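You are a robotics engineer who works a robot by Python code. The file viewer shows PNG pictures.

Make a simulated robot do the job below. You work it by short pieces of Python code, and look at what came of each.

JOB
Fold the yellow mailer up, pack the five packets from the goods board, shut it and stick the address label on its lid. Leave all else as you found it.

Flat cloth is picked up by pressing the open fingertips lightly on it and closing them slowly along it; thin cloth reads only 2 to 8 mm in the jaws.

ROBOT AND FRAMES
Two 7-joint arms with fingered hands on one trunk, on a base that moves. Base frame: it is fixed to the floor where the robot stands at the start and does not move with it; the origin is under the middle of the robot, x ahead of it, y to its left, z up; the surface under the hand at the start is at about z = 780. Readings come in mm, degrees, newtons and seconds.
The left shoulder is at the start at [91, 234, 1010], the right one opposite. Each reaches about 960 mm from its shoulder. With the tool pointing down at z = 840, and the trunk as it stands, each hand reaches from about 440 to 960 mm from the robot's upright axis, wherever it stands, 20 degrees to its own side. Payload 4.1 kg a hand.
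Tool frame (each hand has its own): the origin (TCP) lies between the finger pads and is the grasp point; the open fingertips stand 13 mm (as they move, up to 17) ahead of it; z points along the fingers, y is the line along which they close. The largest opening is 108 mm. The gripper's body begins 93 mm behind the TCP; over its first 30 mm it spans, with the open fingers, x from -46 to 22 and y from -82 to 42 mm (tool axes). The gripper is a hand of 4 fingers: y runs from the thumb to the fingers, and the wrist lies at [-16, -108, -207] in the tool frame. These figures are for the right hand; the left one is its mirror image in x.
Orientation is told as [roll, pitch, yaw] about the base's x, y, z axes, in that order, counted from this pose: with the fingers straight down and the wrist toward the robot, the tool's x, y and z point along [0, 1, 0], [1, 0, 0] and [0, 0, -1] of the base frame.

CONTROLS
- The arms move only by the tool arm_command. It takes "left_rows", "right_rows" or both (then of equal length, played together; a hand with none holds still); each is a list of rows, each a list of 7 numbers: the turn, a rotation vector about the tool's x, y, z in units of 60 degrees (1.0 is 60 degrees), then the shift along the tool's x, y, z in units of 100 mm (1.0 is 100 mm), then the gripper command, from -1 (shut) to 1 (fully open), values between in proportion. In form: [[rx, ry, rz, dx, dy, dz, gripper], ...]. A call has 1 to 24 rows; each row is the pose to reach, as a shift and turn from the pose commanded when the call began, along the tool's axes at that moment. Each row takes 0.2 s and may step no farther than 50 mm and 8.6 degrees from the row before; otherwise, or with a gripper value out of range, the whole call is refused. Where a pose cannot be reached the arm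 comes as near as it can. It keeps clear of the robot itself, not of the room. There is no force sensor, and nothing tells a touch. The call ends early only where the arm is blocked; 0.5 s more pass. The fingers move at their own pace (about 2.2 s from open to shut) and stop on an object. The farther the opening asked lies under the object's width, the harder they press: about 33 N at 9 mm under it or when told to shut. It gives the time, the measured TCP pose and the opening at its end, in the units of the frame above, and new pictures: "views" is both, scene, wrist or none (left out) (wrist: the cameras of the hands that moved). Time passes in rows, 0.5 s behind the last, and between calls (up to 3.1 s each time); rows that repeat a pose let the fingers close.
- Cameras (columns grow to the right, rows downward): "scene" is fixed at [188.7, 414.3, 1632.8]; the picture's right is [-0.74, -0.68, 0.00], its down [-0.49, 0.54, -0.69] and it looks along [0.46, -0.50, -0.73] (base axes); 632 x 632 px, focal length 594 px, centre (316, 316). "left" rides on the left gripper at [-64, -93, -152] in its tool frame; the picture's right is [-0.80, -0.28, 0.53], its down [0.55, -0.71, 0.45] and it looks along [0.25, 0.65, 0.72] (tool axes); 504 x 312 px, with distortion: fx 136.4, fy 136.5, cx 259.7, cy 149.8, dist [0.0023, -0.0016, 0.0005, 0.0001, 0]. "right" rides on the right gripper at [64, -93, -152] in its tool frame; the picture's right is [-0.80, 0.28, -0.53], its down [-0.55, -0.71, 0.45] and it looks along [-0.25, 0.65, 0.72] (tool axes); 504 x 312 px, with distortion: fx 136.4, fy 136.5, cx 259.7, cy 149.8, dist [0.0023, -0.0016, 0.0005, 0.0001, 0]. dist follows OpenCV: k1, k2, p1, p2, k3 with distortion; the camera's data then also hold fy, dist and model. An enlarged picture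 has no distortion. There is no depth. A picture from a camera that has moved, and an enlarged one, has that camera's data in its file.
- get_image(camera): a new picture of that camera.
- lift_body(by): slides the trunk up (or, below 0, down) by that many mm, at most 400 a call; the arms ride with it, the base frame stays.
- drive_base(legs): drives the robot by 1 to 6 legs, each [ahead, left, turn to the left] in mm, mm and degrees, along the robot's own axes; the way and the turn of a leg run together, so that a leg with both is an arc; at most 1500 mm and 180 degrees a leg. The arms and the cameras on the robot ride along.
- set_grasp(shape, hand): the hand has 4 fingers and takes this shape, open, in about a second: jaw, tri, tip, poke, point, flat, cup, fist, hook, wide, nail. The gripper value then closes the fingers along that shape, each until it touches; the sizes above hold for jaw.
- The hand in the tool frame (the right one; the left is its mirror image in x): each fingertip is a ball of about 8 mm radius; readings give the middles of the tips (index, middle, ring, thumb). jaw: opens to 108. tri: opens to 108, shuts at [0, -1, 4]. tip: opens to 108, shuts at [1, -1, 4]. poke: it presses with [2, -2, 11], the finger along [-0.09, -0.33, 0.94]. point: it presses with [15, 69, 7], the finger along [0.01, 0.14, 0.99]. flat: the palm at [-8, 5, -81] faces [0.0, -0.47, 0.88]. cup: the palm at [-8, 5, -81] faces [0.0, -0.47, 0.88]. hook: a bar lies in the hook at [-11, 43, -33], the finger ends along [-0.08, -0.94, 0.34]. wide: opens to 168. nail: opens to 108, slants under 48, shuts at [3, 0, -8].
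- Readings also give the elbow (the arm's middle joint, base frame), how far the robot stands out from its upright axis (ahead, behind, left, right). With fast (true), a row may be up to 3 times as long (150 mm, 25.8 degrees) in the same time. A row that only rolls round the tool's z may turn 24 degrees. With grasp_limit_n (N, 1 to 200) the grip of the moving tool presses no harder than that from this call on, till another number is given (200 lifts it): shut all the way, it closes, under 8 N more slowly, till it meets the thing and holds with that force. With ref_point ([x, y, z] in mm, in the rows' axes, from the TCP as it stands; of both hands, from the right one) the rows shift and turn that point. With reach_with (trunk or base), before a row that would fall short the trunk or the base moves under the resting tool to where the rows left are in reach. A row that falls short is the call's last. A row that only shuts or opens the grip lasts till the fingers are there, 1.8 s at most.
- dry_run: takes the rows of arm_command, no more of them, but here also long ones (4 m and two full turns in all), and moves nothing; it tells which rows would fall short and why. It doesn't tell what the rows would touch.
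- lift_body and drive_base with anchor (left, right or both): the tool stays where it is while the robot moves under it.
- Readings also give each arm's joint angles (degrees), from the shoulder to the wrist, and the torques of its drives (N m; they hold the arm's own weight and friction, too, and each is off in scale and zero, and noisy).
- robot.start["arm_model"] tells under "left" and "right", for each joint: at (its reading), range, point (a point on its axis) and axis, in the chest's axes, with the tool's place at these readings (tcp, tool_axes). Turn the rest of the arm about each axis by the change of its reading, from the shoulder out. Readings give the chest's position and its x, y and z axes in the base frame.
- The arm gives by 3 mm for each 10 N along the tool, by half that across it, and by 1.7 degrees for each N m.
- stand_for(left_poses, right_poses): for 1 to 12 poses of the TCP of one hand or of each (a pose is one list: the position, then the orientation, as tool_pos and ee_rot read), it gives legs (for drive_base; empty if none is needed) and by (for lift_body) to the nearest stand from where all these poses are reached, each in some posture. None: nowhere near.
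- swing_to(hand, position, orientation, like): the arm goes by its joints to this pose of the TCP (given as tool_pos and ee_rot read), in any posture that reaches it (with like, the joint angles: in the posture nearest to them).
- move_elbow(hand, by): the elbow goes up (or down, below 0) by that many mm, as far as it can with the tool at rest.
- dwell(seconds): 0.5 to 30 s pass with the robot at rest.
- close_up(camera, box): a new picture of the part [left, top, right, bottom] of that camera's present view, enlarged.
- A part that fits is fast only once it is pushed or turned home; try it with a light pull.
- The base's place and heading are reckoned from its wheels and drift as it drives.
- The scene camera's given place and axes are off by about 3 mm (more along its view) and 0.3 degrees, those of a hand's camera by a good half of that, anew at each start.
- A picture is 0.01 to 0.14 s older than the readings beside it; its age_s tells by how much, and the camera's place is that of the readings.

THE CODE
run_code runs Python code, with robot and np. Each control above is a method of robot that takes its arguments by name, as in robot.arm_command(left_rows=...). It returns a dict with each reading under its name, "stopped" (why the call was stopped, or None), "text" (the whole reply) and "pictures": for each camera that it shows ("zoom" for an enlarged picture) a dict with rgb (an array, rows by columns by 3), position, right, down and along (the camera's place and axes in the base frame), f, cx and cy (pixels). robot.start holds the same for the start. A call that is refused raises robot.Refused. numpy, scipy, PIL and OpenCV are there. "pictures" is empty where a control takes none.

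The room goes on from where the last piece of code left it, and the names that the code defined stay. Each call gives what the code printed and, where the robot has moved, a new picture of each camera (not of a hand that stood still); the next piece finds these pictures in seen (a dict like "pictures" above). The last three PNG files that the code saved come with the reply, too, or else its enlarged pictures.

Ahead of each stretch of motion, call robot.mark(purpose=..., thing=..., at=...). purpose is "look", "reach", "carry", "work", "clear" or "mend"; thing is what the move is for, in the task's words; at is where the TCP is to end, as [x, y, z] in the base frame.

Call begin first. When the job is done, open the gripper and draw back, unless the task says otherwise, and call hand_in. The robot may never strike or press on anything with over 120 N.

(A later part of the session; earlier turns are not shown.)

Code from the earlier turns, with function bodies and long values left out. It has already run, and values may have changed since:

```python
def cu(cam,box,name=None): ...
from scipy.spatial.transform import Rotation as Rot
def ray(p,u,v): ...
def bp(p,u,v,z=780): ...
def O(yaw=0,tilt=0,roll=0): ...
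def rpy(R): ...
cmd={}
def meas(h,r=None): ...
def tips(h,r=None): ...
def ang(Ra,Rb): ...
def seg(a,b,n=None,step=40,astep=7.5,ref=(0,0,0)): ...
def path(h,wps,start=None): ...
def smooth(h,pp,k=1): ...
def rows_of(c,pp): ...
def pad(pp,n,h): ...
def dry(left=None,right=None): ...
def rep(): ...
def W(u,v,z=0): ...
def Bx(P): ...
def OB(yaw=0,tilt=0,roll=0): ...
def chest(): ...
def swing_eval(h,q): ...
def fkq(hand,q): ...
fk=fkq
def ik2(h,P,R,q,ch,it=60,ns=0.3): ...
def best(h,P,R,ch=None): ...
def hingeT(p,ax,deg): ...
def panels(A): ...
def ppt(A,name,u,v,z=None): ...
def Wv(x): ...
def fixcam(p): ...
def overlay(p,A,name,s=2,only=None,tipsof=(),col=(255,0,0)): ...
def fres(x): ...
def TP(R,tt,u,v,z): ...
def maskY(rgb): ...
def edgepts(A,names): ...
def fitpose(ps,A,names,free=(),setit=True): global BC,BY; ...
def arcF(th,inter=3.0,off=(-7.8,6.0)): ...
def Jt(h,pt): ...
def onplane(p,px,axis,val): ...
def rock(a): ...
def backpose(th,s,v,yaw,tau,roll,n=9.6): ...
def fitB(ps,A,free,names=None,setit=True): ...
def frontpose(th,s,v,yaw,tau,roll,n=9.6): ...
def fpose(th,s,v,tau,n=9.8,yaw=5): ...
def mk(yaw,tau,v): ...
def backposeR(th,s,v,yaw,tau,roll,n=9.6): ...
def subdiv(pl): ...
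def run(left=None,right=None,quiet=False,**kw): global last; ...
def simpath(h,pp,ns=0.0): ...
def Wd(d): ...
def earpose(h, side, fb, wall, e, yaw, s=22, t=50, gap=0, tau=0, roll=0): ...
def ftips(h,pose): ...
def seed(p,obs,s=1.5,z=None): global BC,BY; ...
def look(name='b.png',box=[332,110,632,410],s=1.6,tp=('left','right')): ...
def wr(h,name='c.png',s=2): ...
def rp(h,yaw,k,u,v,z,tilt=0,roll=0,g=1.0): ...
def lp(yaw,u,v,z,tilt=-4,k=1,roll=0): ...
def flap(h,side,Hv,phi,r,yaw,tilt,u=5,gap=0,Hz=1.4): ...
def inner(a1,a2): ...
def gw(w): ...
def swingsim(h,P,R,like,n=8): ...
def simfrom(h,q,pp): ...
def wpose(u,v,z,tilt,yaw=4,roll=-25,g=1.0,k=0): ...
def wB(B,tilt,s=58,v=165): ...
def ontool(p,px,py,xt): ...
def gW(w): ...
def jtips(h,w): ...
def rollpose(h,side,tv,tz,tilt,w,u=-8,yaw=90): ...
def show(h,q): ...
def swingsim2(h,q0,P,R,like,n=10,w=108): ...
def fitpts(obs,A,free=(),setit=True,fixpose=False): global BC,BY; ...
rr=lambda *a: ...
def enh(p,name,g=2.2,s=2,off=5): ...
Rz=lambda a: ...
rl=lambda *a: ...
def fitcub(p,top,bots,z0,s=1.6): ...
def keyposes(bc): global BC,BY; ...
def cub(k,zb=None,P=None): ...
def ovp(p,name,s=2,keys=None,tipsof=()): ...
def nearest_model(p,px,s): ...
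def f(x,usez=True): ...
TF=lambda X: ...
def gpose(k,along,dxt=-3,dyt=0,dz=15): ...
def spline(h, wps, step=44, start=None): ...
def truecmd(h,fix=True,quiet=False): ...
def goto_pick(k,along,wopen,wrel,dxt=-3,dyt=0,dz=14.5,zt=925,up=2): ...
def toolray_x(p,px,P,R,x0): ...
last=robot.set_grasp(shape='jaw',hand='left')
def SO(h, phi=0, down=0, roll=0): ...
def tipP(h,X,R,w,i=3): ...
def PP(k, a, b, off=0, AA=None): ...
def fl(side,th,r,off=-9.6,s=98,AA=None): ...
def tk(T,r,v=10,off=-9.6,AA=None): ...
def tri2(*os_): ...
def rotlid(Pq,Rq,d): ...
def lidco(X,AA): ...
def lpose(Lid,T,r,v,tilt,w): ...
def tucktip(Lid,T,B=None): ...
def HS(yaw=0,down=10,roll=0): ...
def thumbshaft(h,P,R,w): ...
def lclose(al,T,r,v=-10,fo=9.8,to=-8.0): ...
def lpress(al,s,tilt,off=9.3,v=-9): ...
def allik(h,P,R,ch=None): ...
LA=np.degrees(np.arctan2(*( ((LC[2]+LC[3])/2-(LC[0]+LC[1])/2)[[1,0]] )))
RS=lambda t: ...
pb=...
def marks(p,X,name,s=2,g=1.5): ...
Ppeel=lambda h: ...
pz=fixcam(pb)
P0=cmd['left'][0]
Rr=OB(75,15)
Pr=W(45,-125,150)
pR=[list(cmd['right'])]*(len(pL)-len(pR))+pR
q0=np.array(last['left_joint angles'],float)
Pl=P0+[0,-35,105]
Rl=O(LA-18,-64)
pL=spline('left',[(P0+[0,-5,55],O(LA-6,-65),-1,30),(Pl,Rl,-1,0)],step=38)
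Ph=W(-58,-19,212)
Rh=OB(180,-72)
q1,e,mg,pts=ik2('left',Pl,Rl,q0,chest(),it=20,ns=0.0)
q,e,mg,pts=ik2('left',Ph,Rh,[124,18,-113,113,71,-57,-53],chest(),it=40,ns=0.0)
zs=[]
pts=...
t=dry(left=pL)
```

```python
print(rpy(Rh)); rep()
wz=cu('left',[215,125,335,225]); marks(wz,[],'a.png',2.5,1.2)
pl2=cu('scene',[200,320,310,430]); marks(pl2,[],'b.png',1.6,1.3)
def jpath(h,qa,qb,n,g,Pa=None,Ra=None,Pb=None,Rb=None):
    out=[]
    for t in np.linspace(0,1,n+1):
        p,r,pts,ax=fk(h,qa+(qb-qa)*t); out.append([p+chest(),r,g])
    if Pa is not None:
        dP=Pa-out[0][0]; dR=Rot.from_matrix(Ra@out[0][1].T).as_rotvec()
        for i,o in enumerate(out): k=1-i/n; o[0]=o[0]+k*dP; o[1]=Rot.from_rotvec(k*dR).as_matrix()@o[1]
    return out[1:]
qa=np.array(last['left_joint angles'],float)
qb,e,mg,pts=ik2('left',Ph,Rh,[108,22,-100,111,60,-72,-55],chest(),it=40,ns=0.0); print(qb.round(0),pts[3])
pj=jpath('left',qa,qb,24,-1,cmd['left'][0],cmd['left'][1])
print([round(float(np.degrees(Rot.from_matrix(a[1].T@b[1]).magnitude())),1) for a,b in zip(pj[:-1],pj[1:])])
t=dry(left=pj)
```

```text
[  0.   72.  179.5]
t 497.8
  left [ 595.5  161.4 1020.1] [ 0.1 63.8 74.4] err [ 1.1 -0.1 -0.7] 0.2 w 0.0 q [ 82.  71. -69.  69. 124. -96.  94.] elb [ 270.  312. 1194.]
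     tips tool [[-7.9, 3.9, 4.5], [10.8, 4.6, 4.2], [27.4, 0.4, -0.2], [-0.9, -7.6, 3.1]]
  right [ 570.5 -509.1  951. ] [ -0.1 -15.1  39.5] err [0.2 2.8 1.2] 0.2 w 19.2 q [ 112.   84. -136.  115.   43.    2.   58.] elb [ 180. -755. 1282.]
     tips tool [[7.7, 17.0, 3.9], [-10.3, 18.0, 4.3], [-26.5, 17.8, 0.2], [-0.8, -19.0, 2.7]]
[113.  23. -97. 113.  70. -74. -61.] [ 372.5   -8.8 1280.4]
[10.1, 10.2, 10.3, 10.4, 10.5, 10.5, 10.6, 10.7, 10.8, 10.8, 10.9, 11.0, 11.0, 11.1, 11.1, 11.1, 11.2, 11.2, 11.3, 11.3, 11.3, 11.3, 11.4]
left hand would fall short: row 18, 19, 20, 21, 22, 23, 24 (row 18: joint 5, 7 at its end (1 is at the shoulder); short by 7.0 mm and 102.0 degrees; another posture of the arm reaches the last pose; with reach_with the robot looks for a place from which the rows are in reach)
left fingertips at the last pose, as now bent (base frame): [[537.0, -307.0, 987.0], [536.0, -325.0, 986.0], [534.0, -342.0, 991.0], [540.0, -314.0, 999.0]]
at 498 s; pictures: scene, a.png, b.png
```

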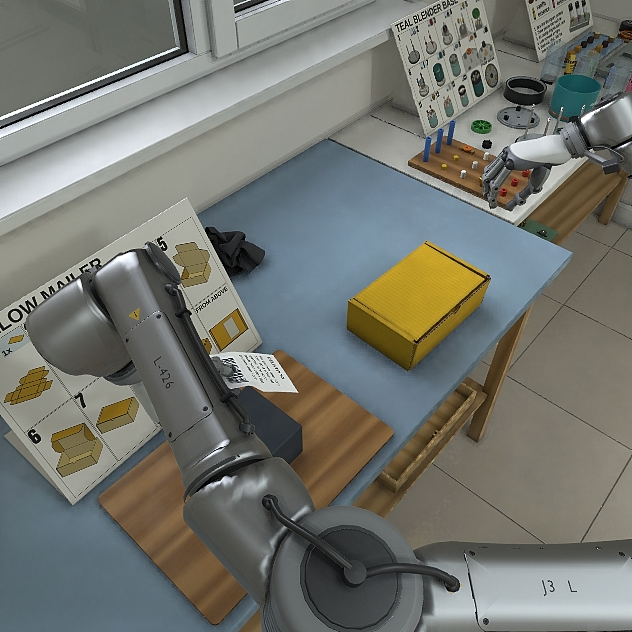

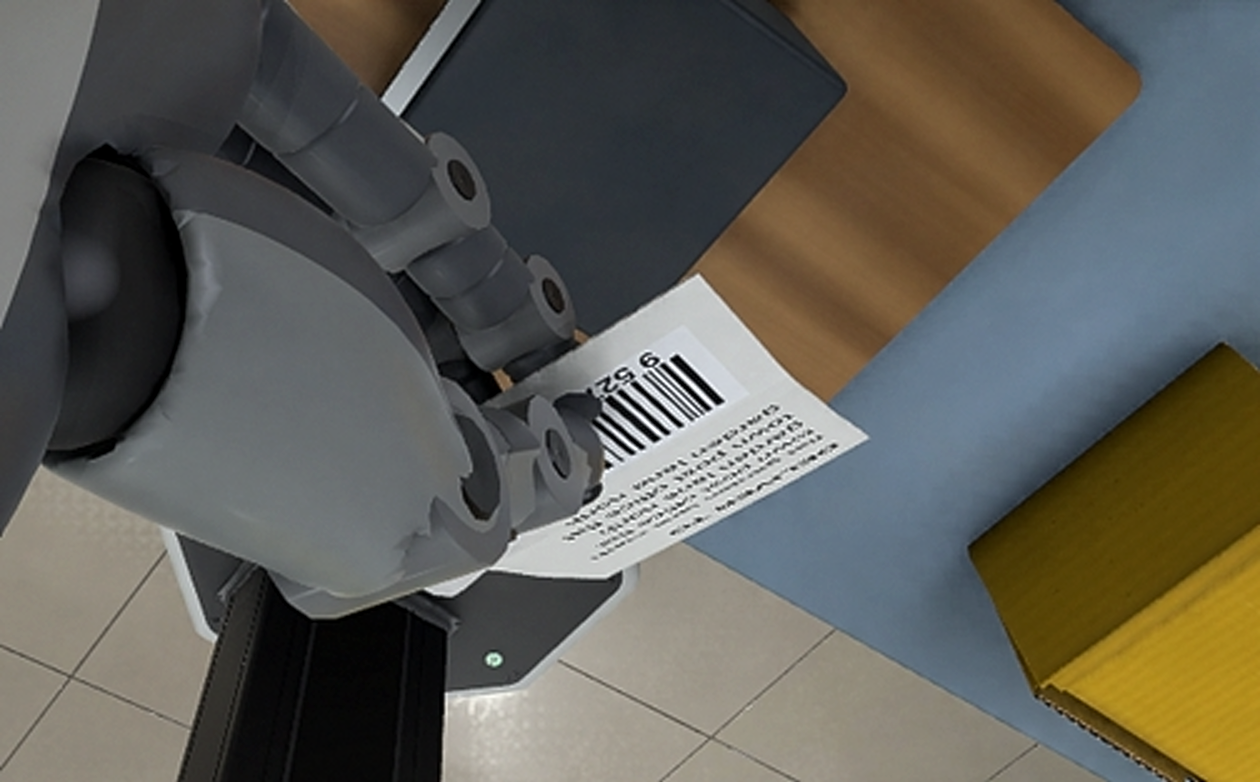

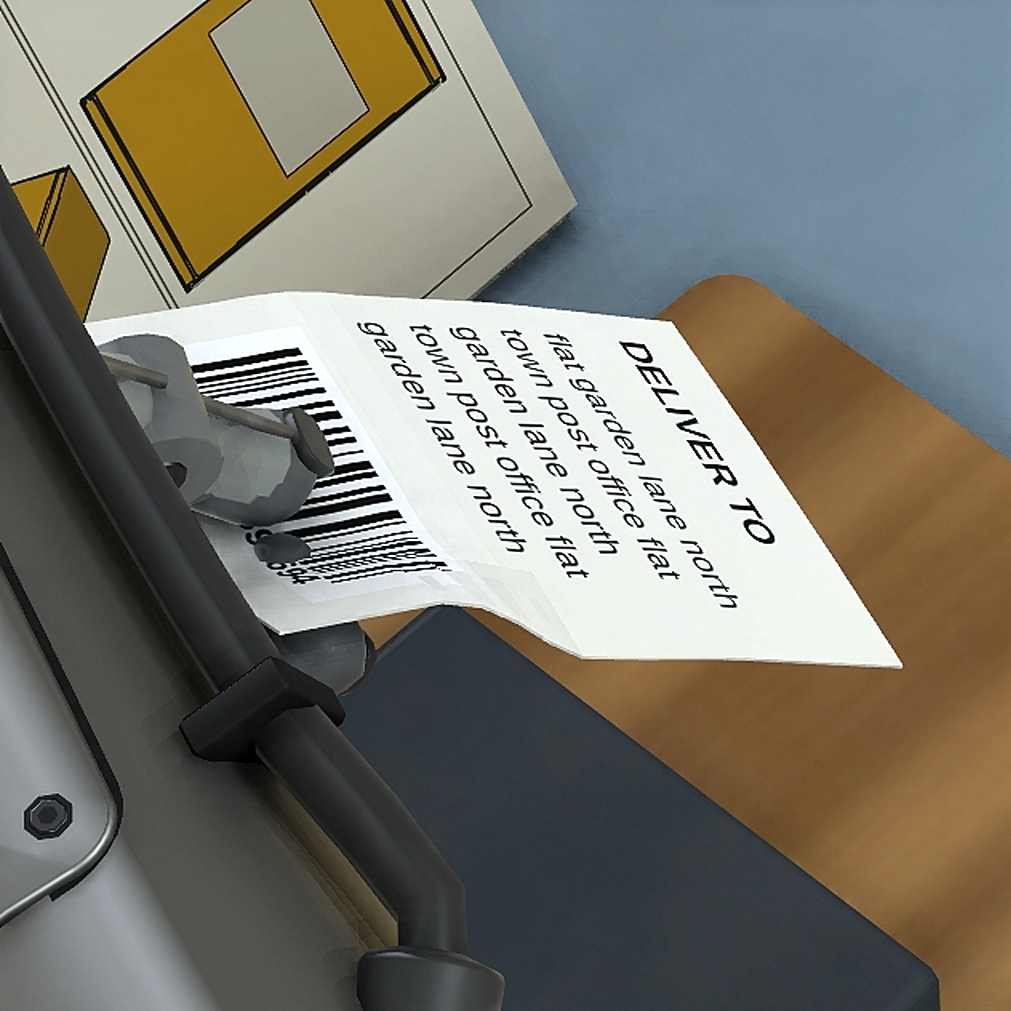

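```python
Pm,Rm=meas('left')[:2]
for nm,a,b in [('far L',(869,437),(672,322)),('far R',(608,578),(903,667)),('kink L',(785,372),(288,292))]:
    X,e=tri2((wz,a,2.5),(pl2,b,1.6)); print(nm,X.round(1),e,'tool',(Rm.T@(X-Pm)).round(1))
def dryU(h,pp):
    rows=np.array(rows_of(cmd[h],pp)); prev=np.zeros(3)
    for r_ in rows:
        v=r_[:3]*60; n=np.linalg.norm(v); alt=v*(n-360)/n if n>1e-6 else v
        if np.linalg.norm(alt-prev)<np.linalg.norm(v-prev): v=alt
        r_[:3]=v/60; prev=v
    t=robot.dry_run(**{h+'_rows':rows.tolist()})['text']; print(t); return t
t=dryU('left',pj)
```

```text
far L [605.5  65.2 968.7] [0.1, 0.1] tool [-35.7   6.4 103.4]
far R [533.3  86.5 967.6] [0.6, 0.6] tool [ 39.6   7.9 103. ]
kink L [ 623.   124.  1012.1] [0.5, 0.5] tool [-36.7  -5.5  29.2]
every row is in reach
left fingertips at the last pose, as now bent (base frame): [[537.0, -307.0, 987.0], [536.0, -325.0, 986.0], [534.0, -342.0, 991.0], [540.0, -314.0, 999.0]]
at 498 s; pictures: scene
```

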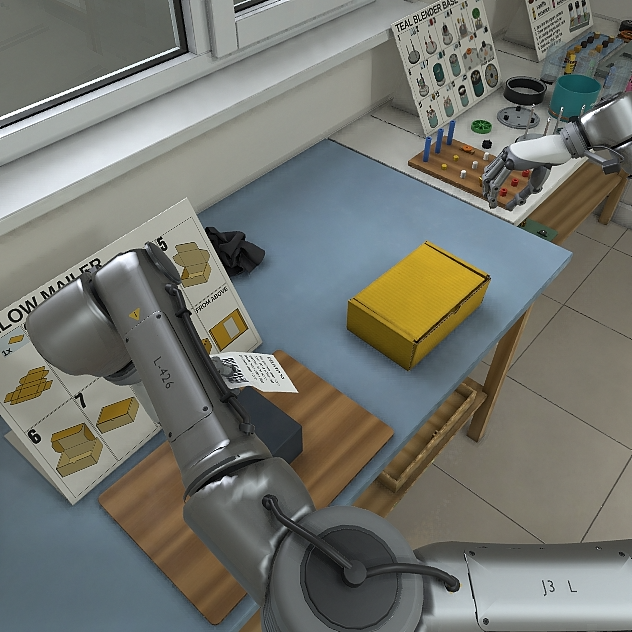

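```python
LT=np.array([[-35.7,6.4,103.4],[39.6,7.9,103.],[-37,-3,-11],[39,-3,-11]])
Rh=OB(180,-72); far=LT[:2].mean(0)
Plow=W(57,-19,80.5)-Rh@far; print('touch TCP',Bx(Plow).round(1))
Ph=Plow+[0,0,85]
qb,e,mg,pts=ik2('left',Ph,Rh,[112,22,-102,111,62,-70,-55],chest(),it=40,ns=0.0); print(qb.round(0),pts[3].round(0))
N=33
pj=jpath('left',qa,qb,N,-1,cmd['left'][0],cmd['left'][1])
for i,o in enumerate(pj):
    s=np.clip(((i+1)/N-0.7)/0.3,0,1); o[0]=o[0]-[0,0,55*s*s]
pj[-1][1]=Rh; pj[-1][0]=Plow+[0,0,30]
pj+=[[Plow+[0,0,22],Rh,-1]]
prev=cmd['left']
for o in pj:
    C=o[0]+np.vstack([LT,[[0,45,-45]]])@o[1].T
    print(o[0].round(0),round(float(np.linalg.norm(o[0]-prev[0]))),round(float(np.degrees(Rot.from_matrix(prev[1].T@o[1]).magnitude())),1),'low',C[np.argmin(C[:,2])].round(0)); prev=o
Rr=OB(85,3)@Rot.from_euler('y',5,degrees=True).as_matrix()
print('right tips',(jtips('right',2)@Rr.T).round(1))
allik('right',W(25,-19,90),Rr); allik('right',W(-40,-45,90),Rr); allik('right',W(-40,8,90),Rr)
Pr=W(30,-110,150)
pR=spline('right',[(Pr,Rr,gw(2),0)],step=14)
print(len(pR),simpath('right',pR,ns=0.03)[-1]); t=dry(right=pR)
idx=np.unique(np.linspace(0,len(pj)-1,24).round().astype(int)); t=dryU('left',[pj[i] for i in idx])
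```

```text
touch TCP [-38.9 -17.1 119.2]
[ 114.   23. -101.  111.   70.  -70.  -62.] [ 370.  -13. 1286.]
[ 596.  146. 1017.] 16 7.2 low [528.  79. 960.]
[ 596.  130. 1014.] 16 7.2 low [525.  73. 952.]
[ 597.  115. 1010.] 15 7.3 low [522.  68. 944.]
[ 597.  101. 1007.] 15 7.4 low [520.  64. 936.]
[ 597.   87. 1004.] 14 7.4 low [520.  61. 929.]
[ 597.   73. 1001.] 14 7.5 low [520.  58. 922.]
[597.  60. 998.] 13 7.5 low [522.  56. 916.]
[597.  47. 995.] 13 7.6 low [525.  54. 911.]
[596.  35. 993.] 13 7.6 low [530.  53. 906.]
[596.  23. 991.] 12 7.7 low [536.  51. 902.]
[597.  11. 989.] 12 7.7 low [543.  48. 899.]
[597.  -1. 987.] 12 7.8 low [552.  45. 897.]
[597. -13. 986.] 12 7.8 low [562.  41. 896.]
[598. -24. 985.] 12 7.9 low [537. -30. 894.]
[599. -36. 984.] 12 7.9 low [540. -31. 892.]
[600. -48. 983.] 12 7.9 low [545. -32. 890.]
[601. -60. 983.] 12 8.0 low [551. -34. 889.]
[602. -73. 983.] 13 8.0 low [558. -37. 890.]
[603. -86. 984.] 13 8.0 low [566. -41. 891.]
[604. -99. 984.] 13 8.1 low [576. -46. 893.]
[ 604. -113.  985.] 14 8.1 low [585. -53. 895.]
[ 604. -127.  986.] 15 8.1 low [596. -62. 899.]
[ 604. -142.  987.] 15 8.1 low [606. -72. 903.]
[ 603. -158.  987.] 16 8.2 low [616. -85. 907.]
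[ 602. -174.  987.] 16 8.2 low [626. -99. 910.]
[ 599. -191.  985.] 17 8.2 low [ 635. -116.  913.]
[ 596. -208.  982.] 18 8.2 low [ 642. -135.  915.]
[ 592. -225.  977.] 19 8.2 low [ 649. -155.  915.]
[ 587. -243.  971.] 19 8.3 low [ 653. -177.  914.]
[ 580. -261.  963.] 21 8.3 low [ 656. -201.  911.]
[ 572. -279.  953.] 22 8.3 low [ 656. -226.  906.]
[ 564. -296.  942.] 23 8.3 low [ 654. -252.  900.]
[ 553. -314.  929.] 24 8.3 low [ 648. -354.  890.]
[ 553. -314.  921.] 8 0.0 low [ 648. -354.  882.]
right tips [[-8.5  9.3 -2.8]
 [10.4  7.9 -4.4]
 [28.6  6.  -2. ]
 [-1.9 -8.5 -2.9]]
   [ 71.  46. -60.  82. 111. -66. -40.] 49.0 elb [ 351. -625. 1076.] wr [ 640. -438. 1069.]
   [  89.   48. -109.   66.  -20.   52.   99.] 38.0 elb [ 364. -603. 1166.] wr [ 640. -438. 1069.]
   [ 66.  56. -60. 100. 110. -61. -34.] 44.0 elb [ 311. -684. 1081.] wr [ 575. -463. 1069.]
   [  90.   58. -111.   84.  -23.   44.  101.] 36.0 elb [ 329. -657. 1190.] wr [ 575. -463. 1069.]
   [ 68.  51. -61. 100. 105. -59. -28.] 44.0 elb [ 333. -654. 1075.] wr [ 575. -410. 1069.]
   [  93.   52. -114.   84.  -21.   40.  103.] 33.0 elb [ 349. -622. 1198.] wr [ 575. -410. 1069.]
10 [ 104.   53. -135.   68.    4.   59.   82.    0.  339. -614. 1249.]
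every row is in reach
right fingertips at the last pose, as now bent (base frame): [[615.0, -389.0, 928.0], [633.0, -390.0, 926.0], [650.0, -391.0, 929.0], [620.0, -426.0, 926.0]]
every row is in reach
left fingertips at the last pose, as now bent (base frame): [[556.0, -306.0, 916.0], [555.0, -324.0, 915.0], [553.0, -341.0, 920.0], [559.0, -313.0, 928.0]]
at 498 s; pictures: scene
```

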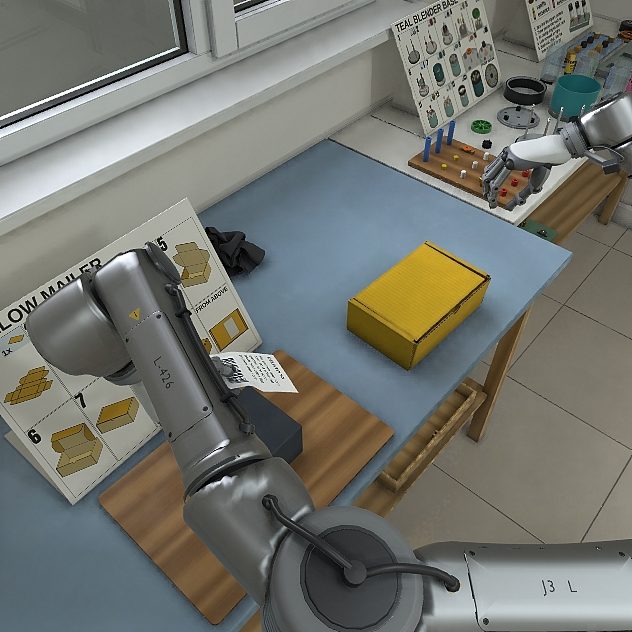

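```python
pR2=[list(cmd['right'])]*(len(pj)-len(pR))+pR
robot.mark(purpose='carry',thing='address label',at=Plow.round(0).tolist())
n1=17
r=run(left=pj[:n1],quiet=True)
r=run(left=pj[n1:],right=pR2[n1:])
pl2=cu('scene',[342,210,512,380]); marks(pl2,[W(u,v,80.5) for u in (57,-57) for v in (19,-57)],'a.png',1.6,1.2)
wz=cu('left',[215,115,345,235]); marks(wz,[W(u,v,80.5) for u in (57,-57) for v in (19,-57)],'b.png',2.5,1.2)
wr_=cu('right',[130,50,330,200]); marks(wr_,[W(u,v,80.5) for u in (57,-57) for v in (19,-57)],'c.png',2.5,1.2)
```

```text
t 506.8
  left [ 554.5 -315.7  922.3] [  0.3  71.8 179.8] err [ 1.2 -1.9  1.3] 0.2 w 0.0 q [ 99.  21. -95. 110.  58. -79. -63.] elb [ 398.    6. 1188.]
     tips tool [[-8.4, 3.3, 4.0], [10.8, 4.6, 4.2], [27.4, 0.4, -0.2], [-1.6, -8.3, 3.2]]
  right [ 621.8 -406.7  930.3] [ 5.  -3.1 84.5] err [0.4 0.7 0.5] 0.1 w 0.0 q [ 103.   52. -132.   68.    2.   59.   84.] elb [ 332. -620. 1247.]
     tips tool [[9.3, 4.1, 4.8], [-9.6, 4.5, 2.7], [-27.0, 5.0, -0.6], [2.4, -3.2, 2.9]]
at 507 s; pictures: scene, right, left, a.png, b.png, c.png
```

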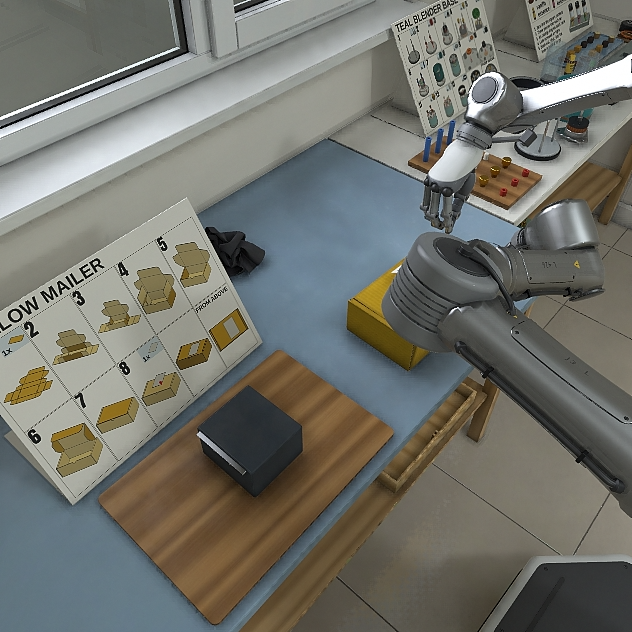

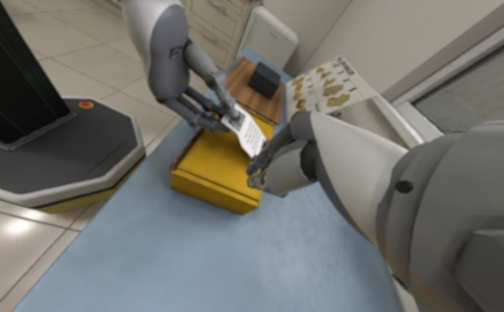

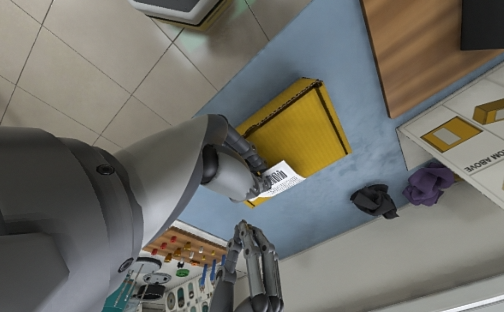

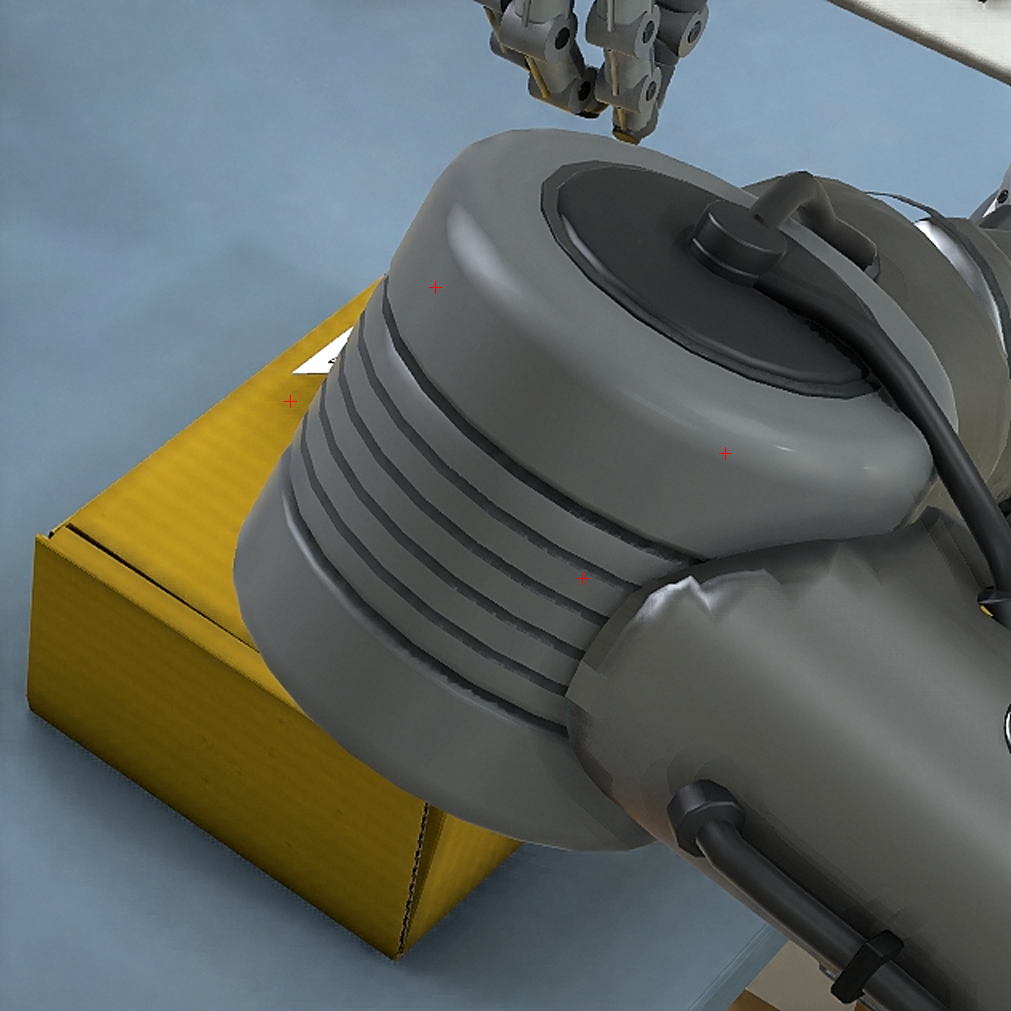

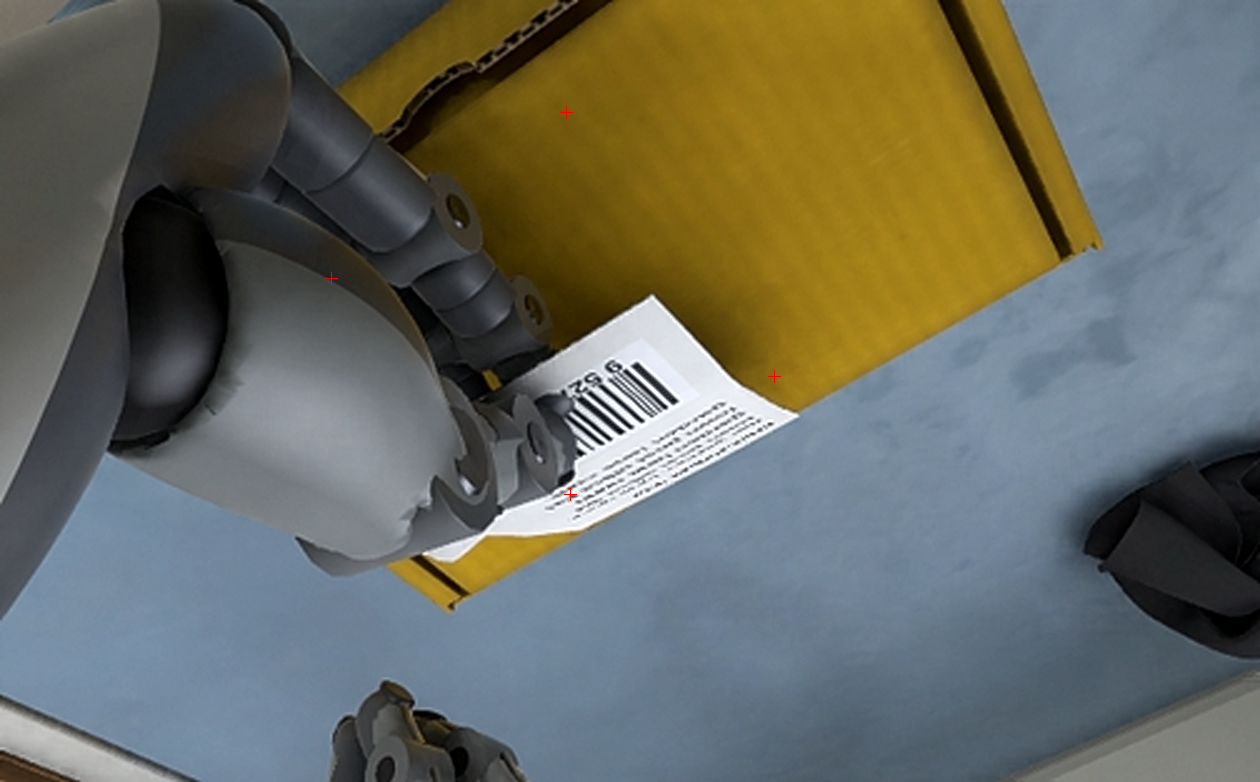

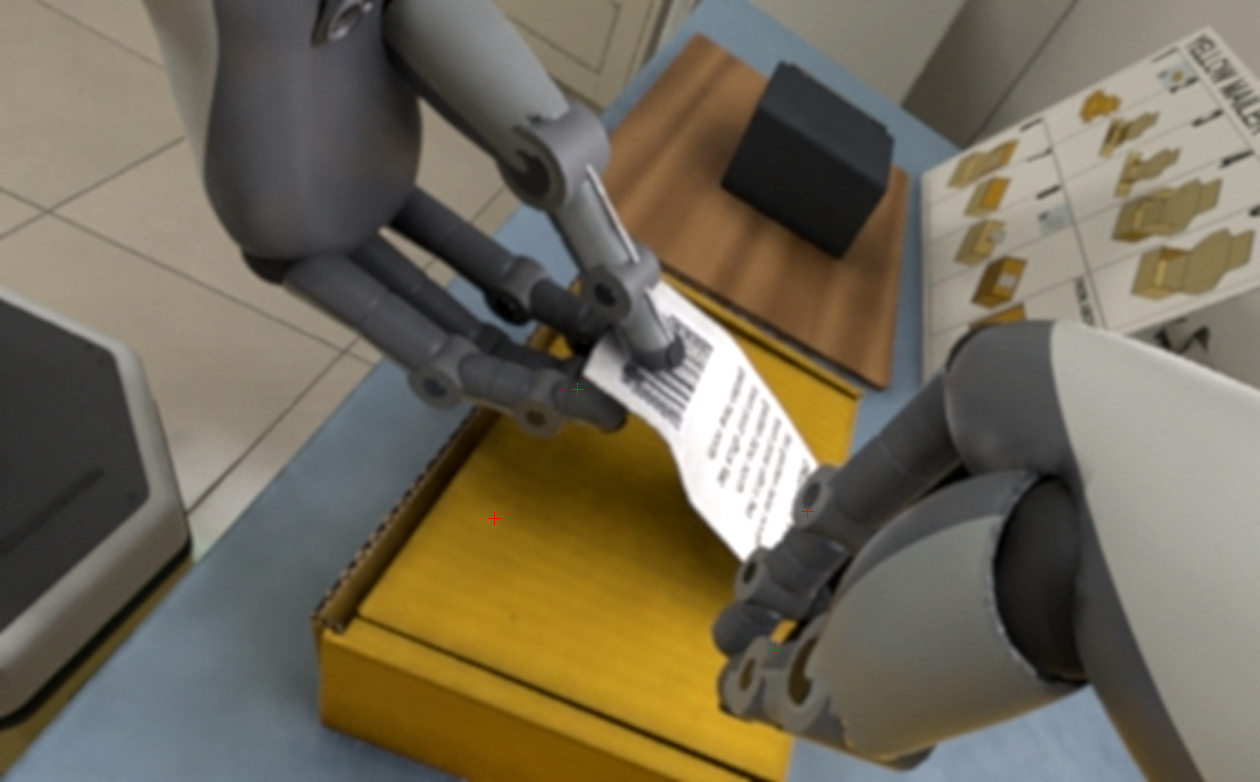

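```python
Pm,Rm=meas('left')[:2]
X,e=tri2((wz,(800,412),2.5),(pl2,(293,373),1.6)); print('farL',Bx(X).round(1),e,(Rm.T@(X-Pm)).round(1))
o,d=ray(wz,583/2.5,530/2.5); d=d/np.linalg.norm(d)
for s in np.arange(270,310,4): 
    Y=o+d*s; print(s,Bx(Y).round(1),round(float(np.linalg.norm(Y-X)),1))
for nm,(u,v) in [('lid BL',(1060,262)),('lid back mid',(800,412)),('lid BR',(466,594)),('lid front',(420,143)),('lid front2',(606,2))]:
    print(nm,Bx(bp(wz,u/2.5,v/2.5,860.3)).round(1))
# finger joints of the left hand, for clearance
for nm,a,b in [('idx PIP',(457,210),(503,304))]:
    X,e=tri2((wz,a,2.5),(wr_,b,2.5)); print(nm,Bx(X).round(1),e,(Rm.T@(X-Pm)).round(1))
for nm,px,xt in [('ring PIP',(433,385),38),('ring DIP',(536,415),36),('ring MCP',(265,262),38)]:
    o,d=ray(wr_,px[0]/2.5,px[1]/2.5); ot=Rm.T@(o-Pm); dt=Rm.T@d; Y=ot+dt*(xt-ot[0])/dt[0]; print(nm,Y.round(1),Bx(Pm+Rm@Y).round(1))
for nm,px,xt in [('idx PIP',(457,210),-20),('idx DIP',(532,311),-18)]:
    o,d=ray(wz,px[0]/2.5,px[1]/2.5); ot=Rm.T@(o-Pm); dt=Rm.T@d; Y=ot+dt*(xt-ot[0])/dt[0]; print(nm,Y.round(1),Bx(Pm+Rm@Y).round(1))
print(Bx(Pm))
```

```text
farL [56.  21.3 96.6] [1.3, 1.3] [-40.3  14.3 103.4]
270 [ 39.8 -47.  110.7] 71.6
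274 [ 42.6 -48.3 108.3] 71.9
278 [ 45.5 -49.7 105.8] 72.4
282 [ 48.3 -51.  103.4] 73.1
286 [ 51.2 -52.4 100.9] 74.0
290 [ 54.  -53.7  98.5] 75.1
294 [ 56.9 -55.1  96. ] 76.4
298 [ 59.8 -56.5  93.6] 77.9
302 [ 62.6 -57.8  91.1] 79.6
306 [ 65.5 -59.2  88.7] 81.4
lid BL [ 75.  104.9  80.5]
lid back mid [76.5 18.6 80.5]
lid BR [  74.2 -113.1   80.5]
lid front [-73.  -13.8  80.5]
lid front2 [-73.8  41.6  80.5]
idx PIP [-81.8  -5.4 128.3] [5.3, 5.3] [-13.6  27.3 -37.4]
ring PIP [ 38.   27.  -41.1] [-85.2 -57.  129.7]
ring DIP [ 36.   11.6 -15.2] [-55.8 -55.  136.3]
ring MCP [ 38.   28.5 -89.8] [-132.   -57.   143.6]
idx PIP [-20.   15.2 -43.1] [-83.5   1.  141.5]
idx DIP [-18.    4.7 -20. ] [-58.2  -0.9 144.2]
[-37.8 -18.9 142.5]
at 507 s; pictures: none, as the robot has not moved
```

```python
eL=meas('left')[0]-cmd['left'][0]; eR=meas('right')[0]-cmd['right'][0]
Rr=OB(88,2)@Rot.from_euler('y',7.5,degrees=True).as_matrix()
TR=np.array(last['right_fingertips'])@Rr.T; print(TR.round(1))
zt=80+8-TR[:,2].min(); print('touch z',zt)
L=lambda u,v,z: [W(u,v,z)-eL,Rh,-1]
pL=[L(-37.5,-21,134),L(-37.3,-21.5,127),L(-38.3,-21.5,121),L(-39.5,-21.5,116),L(-40.5,-21.5,112),L(-40.5,-21.5,110.5)]
g=cmd['right'][2]
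Rq=lambda u,v,z: [W(u,v,z)-eR,Rr,g]
pR=[Rq(32,-92,146),Rq(34,-66,138),Rq(36,-42,128),Rq(36.5,-27,116),Rq(36.5,-24,106),Rq(36.5,-24,99),Rq(36.5,-24,zt+2),Rq(36.5,-24,zt-1),Rq(36.5,-24,zt-2.5)]
t=dry(left=pL,right=pR)
if 'every row' in t:
    robot.mark(purpose='work',thing='address label',at=pR[-1][0].round(0).tolist())
    r=run(left=pL,right=pR); print(Bx(tips('right')).round(1),Bx(tips('left')).round(1))
    TG=[W(u,v,80.5) for u in (57,-57) for v in (19,-57)]
    pl2=cu('scene',[342,210,512,380]); marks(pl2,TG,'a.png',1.6,1.2)
    wz=cu('left',[215,115,345,235]); marks(wz,TG,'b.png',2.5,1.2)
    wr_=cu('right',[150,90,330,225]); marks(wr_,TG,'c.png',2.5,1.2)
```

```text
[[-9.7  4.7 -3.4]
 [ 9.4  4.2 -3.8]
 [27.   3.9 -2.8]
 [-2.9 -3.  -2.7]]
touch z 91.77051081493804
every row is in reach
left fingertips at the last pose, as now bent (base frame): [[553.0, -308.0, 884.0], [553.0, -326.0, 883.0], [550.0, -343.0, 888.0], [556.0, -315.0, 896.0]]
right fingertips at the last pose, as now bent (base frame): [[619.0, -316.0, 866.0], [638.0, -318.0, 865.0], [655.0, -317.0, 866.0], [626.0, -325.0, 866.0]]
t 509.1
  left [ 551.5 -316.4  890.3] [   1.4   71.1 -179.2] err [ 0.9 -0.1  1.3] 1.0 w 0.0 q [ 97.  20. -97. 109.  56. -78. -62.] elb [ 396.   -4. 1170.]
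     tips tool [[-8.4, 3.3, 4.0], [9.8, 1.6, 3.3], [27.4, 0.4, -0.2], [-1.1, -8.7, 2.1]]
  right [ 629.4 -319.   871.9] [ 7.3 -2.3 87.3] err [1.1 3.1 3.3] 0.4 w 0.0 q [  96.   42. -124.   59.   -3.   58.   89.] elb [ 372. -565. 1187.]
     tips tool [[11.6, 7.3, 4.6], [-10.4, -4.9, -0.3], [-27.0, 3.7, 0.5], [3.1, 2.0, 0.7]]
[[ 25.4 -13.7  89.3]
 [ 47.3 -26.8  90.9]
 [ 64.  -18.7  88.3]
 [ 34.1 -19.4  91.9]] [[-38.  -11.3 106. ]
 [-38.1 -29.5 108. ]
 [-41.1 -47.1 110.4]
 [-35.9 -18.5 118. ]]
at 511 s; pictures: scene, right, left, a.png, b.png, c.png
```

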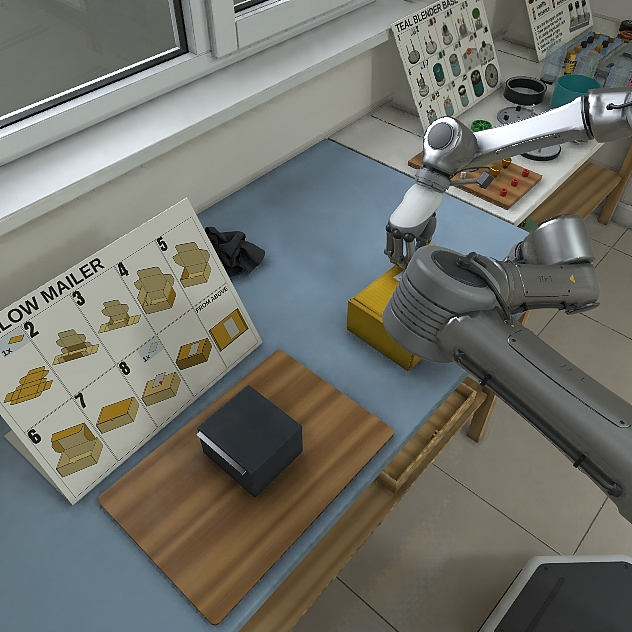

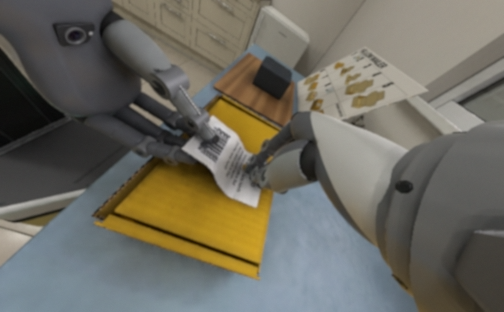

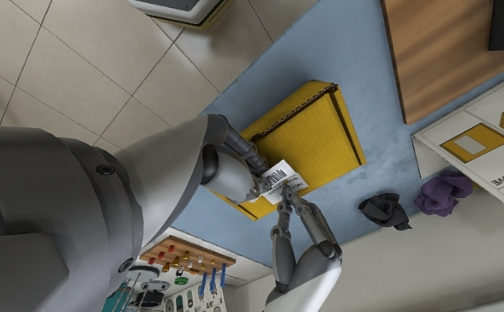

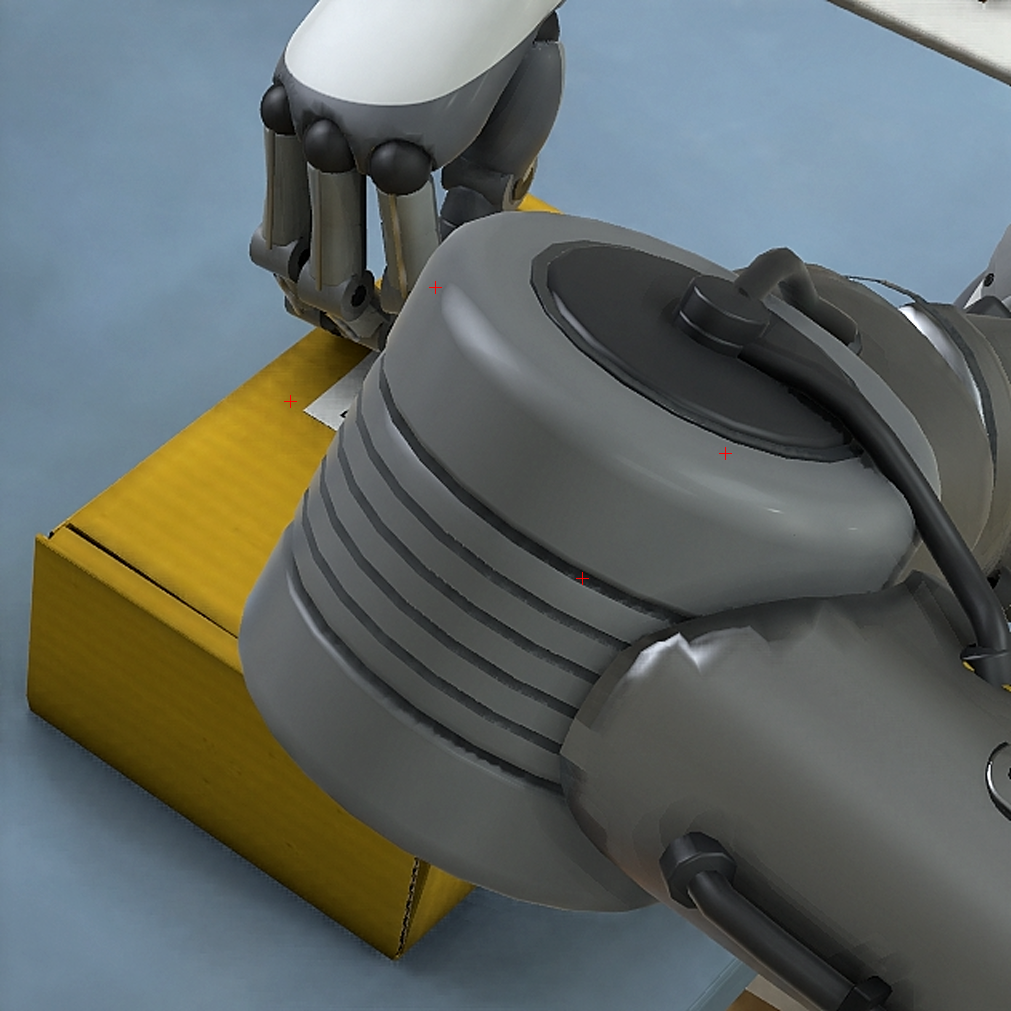

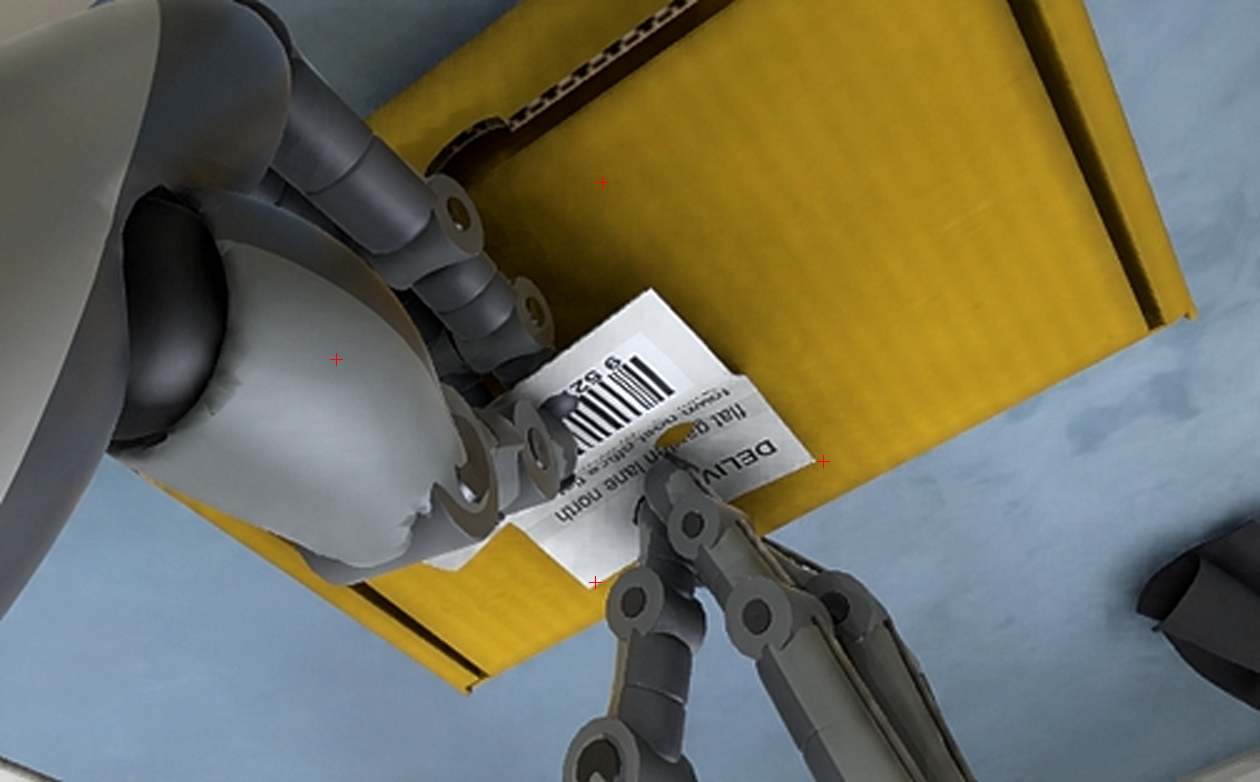

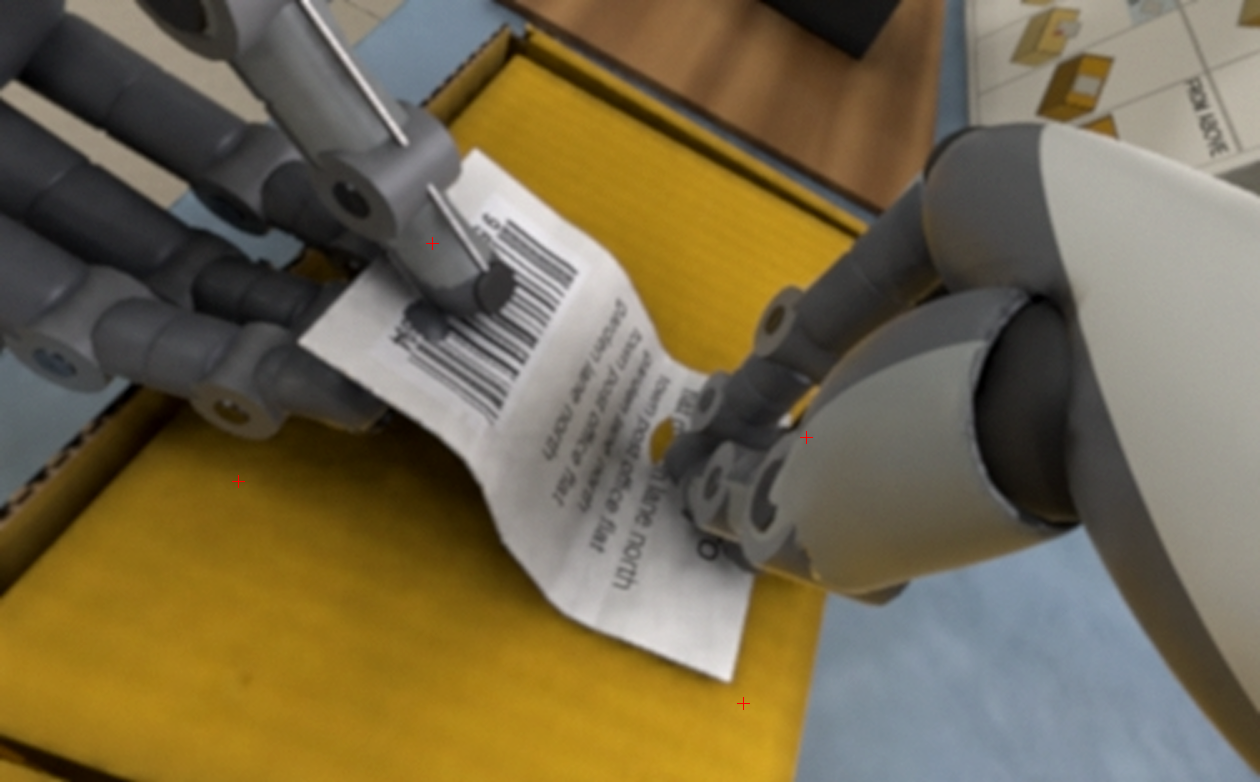

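```python
P0=cmd['left'][0]; ux=Wd([1,0,0])
def occl(h,q):
    p,r,pts,ax=fk(h,q); pts=pts+chest(); chain=[pts[1],pts[3],pts[5],p+chest()]
    S=np.vstack([np.linspace(a,b,10) for a,b in zip(chain[:-1],chain[1:])]); o=np.array([188.7,414.3,1632.8]); m=1e9
    for u in (-80,75):
        for v in (-120,0,120):
            d=W(u,v,80)-o; d/=np.linalg.norm(d); Q=S-o; m=min(m,np.linalg.norm(Q-np.outer(Q@d,d),axis=1).min())
    return round(float(m))
for Pk,Rk in [([500,120,990],OB(200,-60)),([500,180,990],OB(215,-60)),([520,220,1000],OB(225,-60)),([480,200,980],OB(200,-70))]:
    pp=spline('left',[(P0-ux*45+[0,0,8],Rh,gw(14),25),(P0-ux*75+[0,60,70],Rh,gw(30),60),(Pk,Rk,gw(60),0)])
    S=simpath('left',pp,ns=0.03); print(Pk,len(pp),S[-1],occl('left',S[-1][:7])); t=dry(left=pp)
```

```text
[500, 120, 990] 13 [  99.   84.  -96.  139.   76.  -75.  -82.    0.  198.  342. 1254.] 11
every row is in reach
left fingertips at the last pose, as now bent (base frame): [[499.0, 128.0, 985.0], [505.0, 111.0, 985.0], [509.0, 95.0, 989.0], [506.0, 124.0, 996.0]]
[500, 180, 990] 14 [  99.   86.  -97.  135.   77.  -78.  -75.    0.  184.  350. 1252.] 36
every row is in reach
left fingertips at the last pose, as now bent (base frame): [[497.0, 188.0, 985.0], [507.0, 173.0, 985.0], [515.0, 158.0, 989.0], [505.0, 185.0, 996.0]]
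[520, 220, 1000] 15 [  99.   85.  -97.  127.   80.  -80.  -73.    0.  189.  347. 1253.] 31
every row is in reach
left fingertips at the last pose, as now bent (base frame): [[516.0, 227.0, 995.0], [528.0, 214.0, 995.0], [538.0, 201.0, 999.0], [524.0, 226.0, 1006.0]]
[480, 200, 980] 15 [  96.   97. -105.  144.   55.  -68.  -84.    6.  117.  380. 1239.] 73
left hand would fall short: row 8, 9, 10, 11, 12, 13, 14, 15 (row 8: joint 4, 6 at its end (1 is at the shoulder); short by 29.0 mm and 1.0 degrees; another posture of the arm reaches the last pose; with reach_with the robot looks for a place from which the rows are in reach)
left fingertips at the last pose, as now bent (base frame): [[480.0, 209.0, 976.0], [486.0, 192.0, 976.0], [489.0, 175.0, 979.0], [485.0, 203.0, 987.0]]
at 513 s; pictures: scene
```

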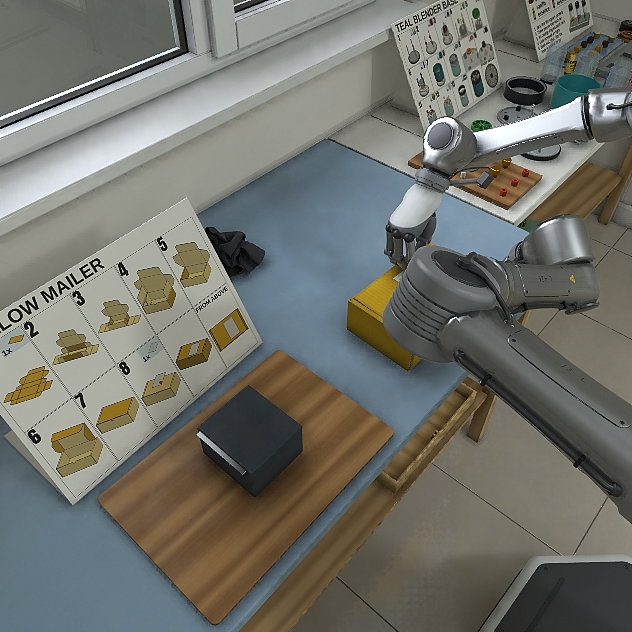

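```python
res=[]
for Pk,Rk in [([560,200,990],OB(185,-62)),([560,240,990],OB(195,-62)),([580,220,990],OB(180,-62))]:
    pp=[[P0,Rh,gw(13)]]+[[P0-ux*8+[0,0,1],Rh,gw(14)],[P0-ux*20+[0,0,3],Rh,gw(15)]]
    pp+=spline('left',[(P0-ux*48+[0,6,12],Rh,gw(18),22),(P0-ux*50+[0,110,85],OB(183,-68),gw(40),70),(Pk,Rk,gw(70),0)],start=pp[-1])
    S=simpath('left',pp,ns=0.03); oc=occl('left',S[-1][:7]); print(Pk,len(pp),S[-1],oc,S[:,3].max()); t=dry(left=pp); res.append((pp,oc,'every row' in t))
```

```text
[560, 200, 990] 17 [  95.   92.  -97.  127.   78.  -61. -116.    0.  152.  368. 1242.] 85 138.0
every row is in reach
left fingertips at the last pose, as now bent (base frame): [[561.0, 208.0, 985.0], [563.0, 190.0, 985.0], [562.0, 173.0, 989.0], [567.0, 202.0, 996.0]]
[560, 240, 990] 18 [  95.   92.  -97.  124.   77.  -64. -109.    0.  148.  370. 1241.] 93 138.0
every row is in reach
left fingertips at the last pose, as now bent (base frame): [[560.0, 248.0, 985.0], [565.0, 231.0, 985.0], [566.0, 214.0, 989.0], [566.0, 243.0, 996.0]]
[580, 220, 990] 18 [  94.   92.  -97.  121.   82.  -58. -128.    0.  151.  369. 1241.] 114 137.0
every row is in reach
left fingertips at the last pose, as now bent (base frame): [[582.0, 228.0, 985.0], [582.0, 210.0, 985.0], [579.0, 193.0, 989.0], [587.0, 221.0, 996.0]]
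at 516 s; pictures: scene
```

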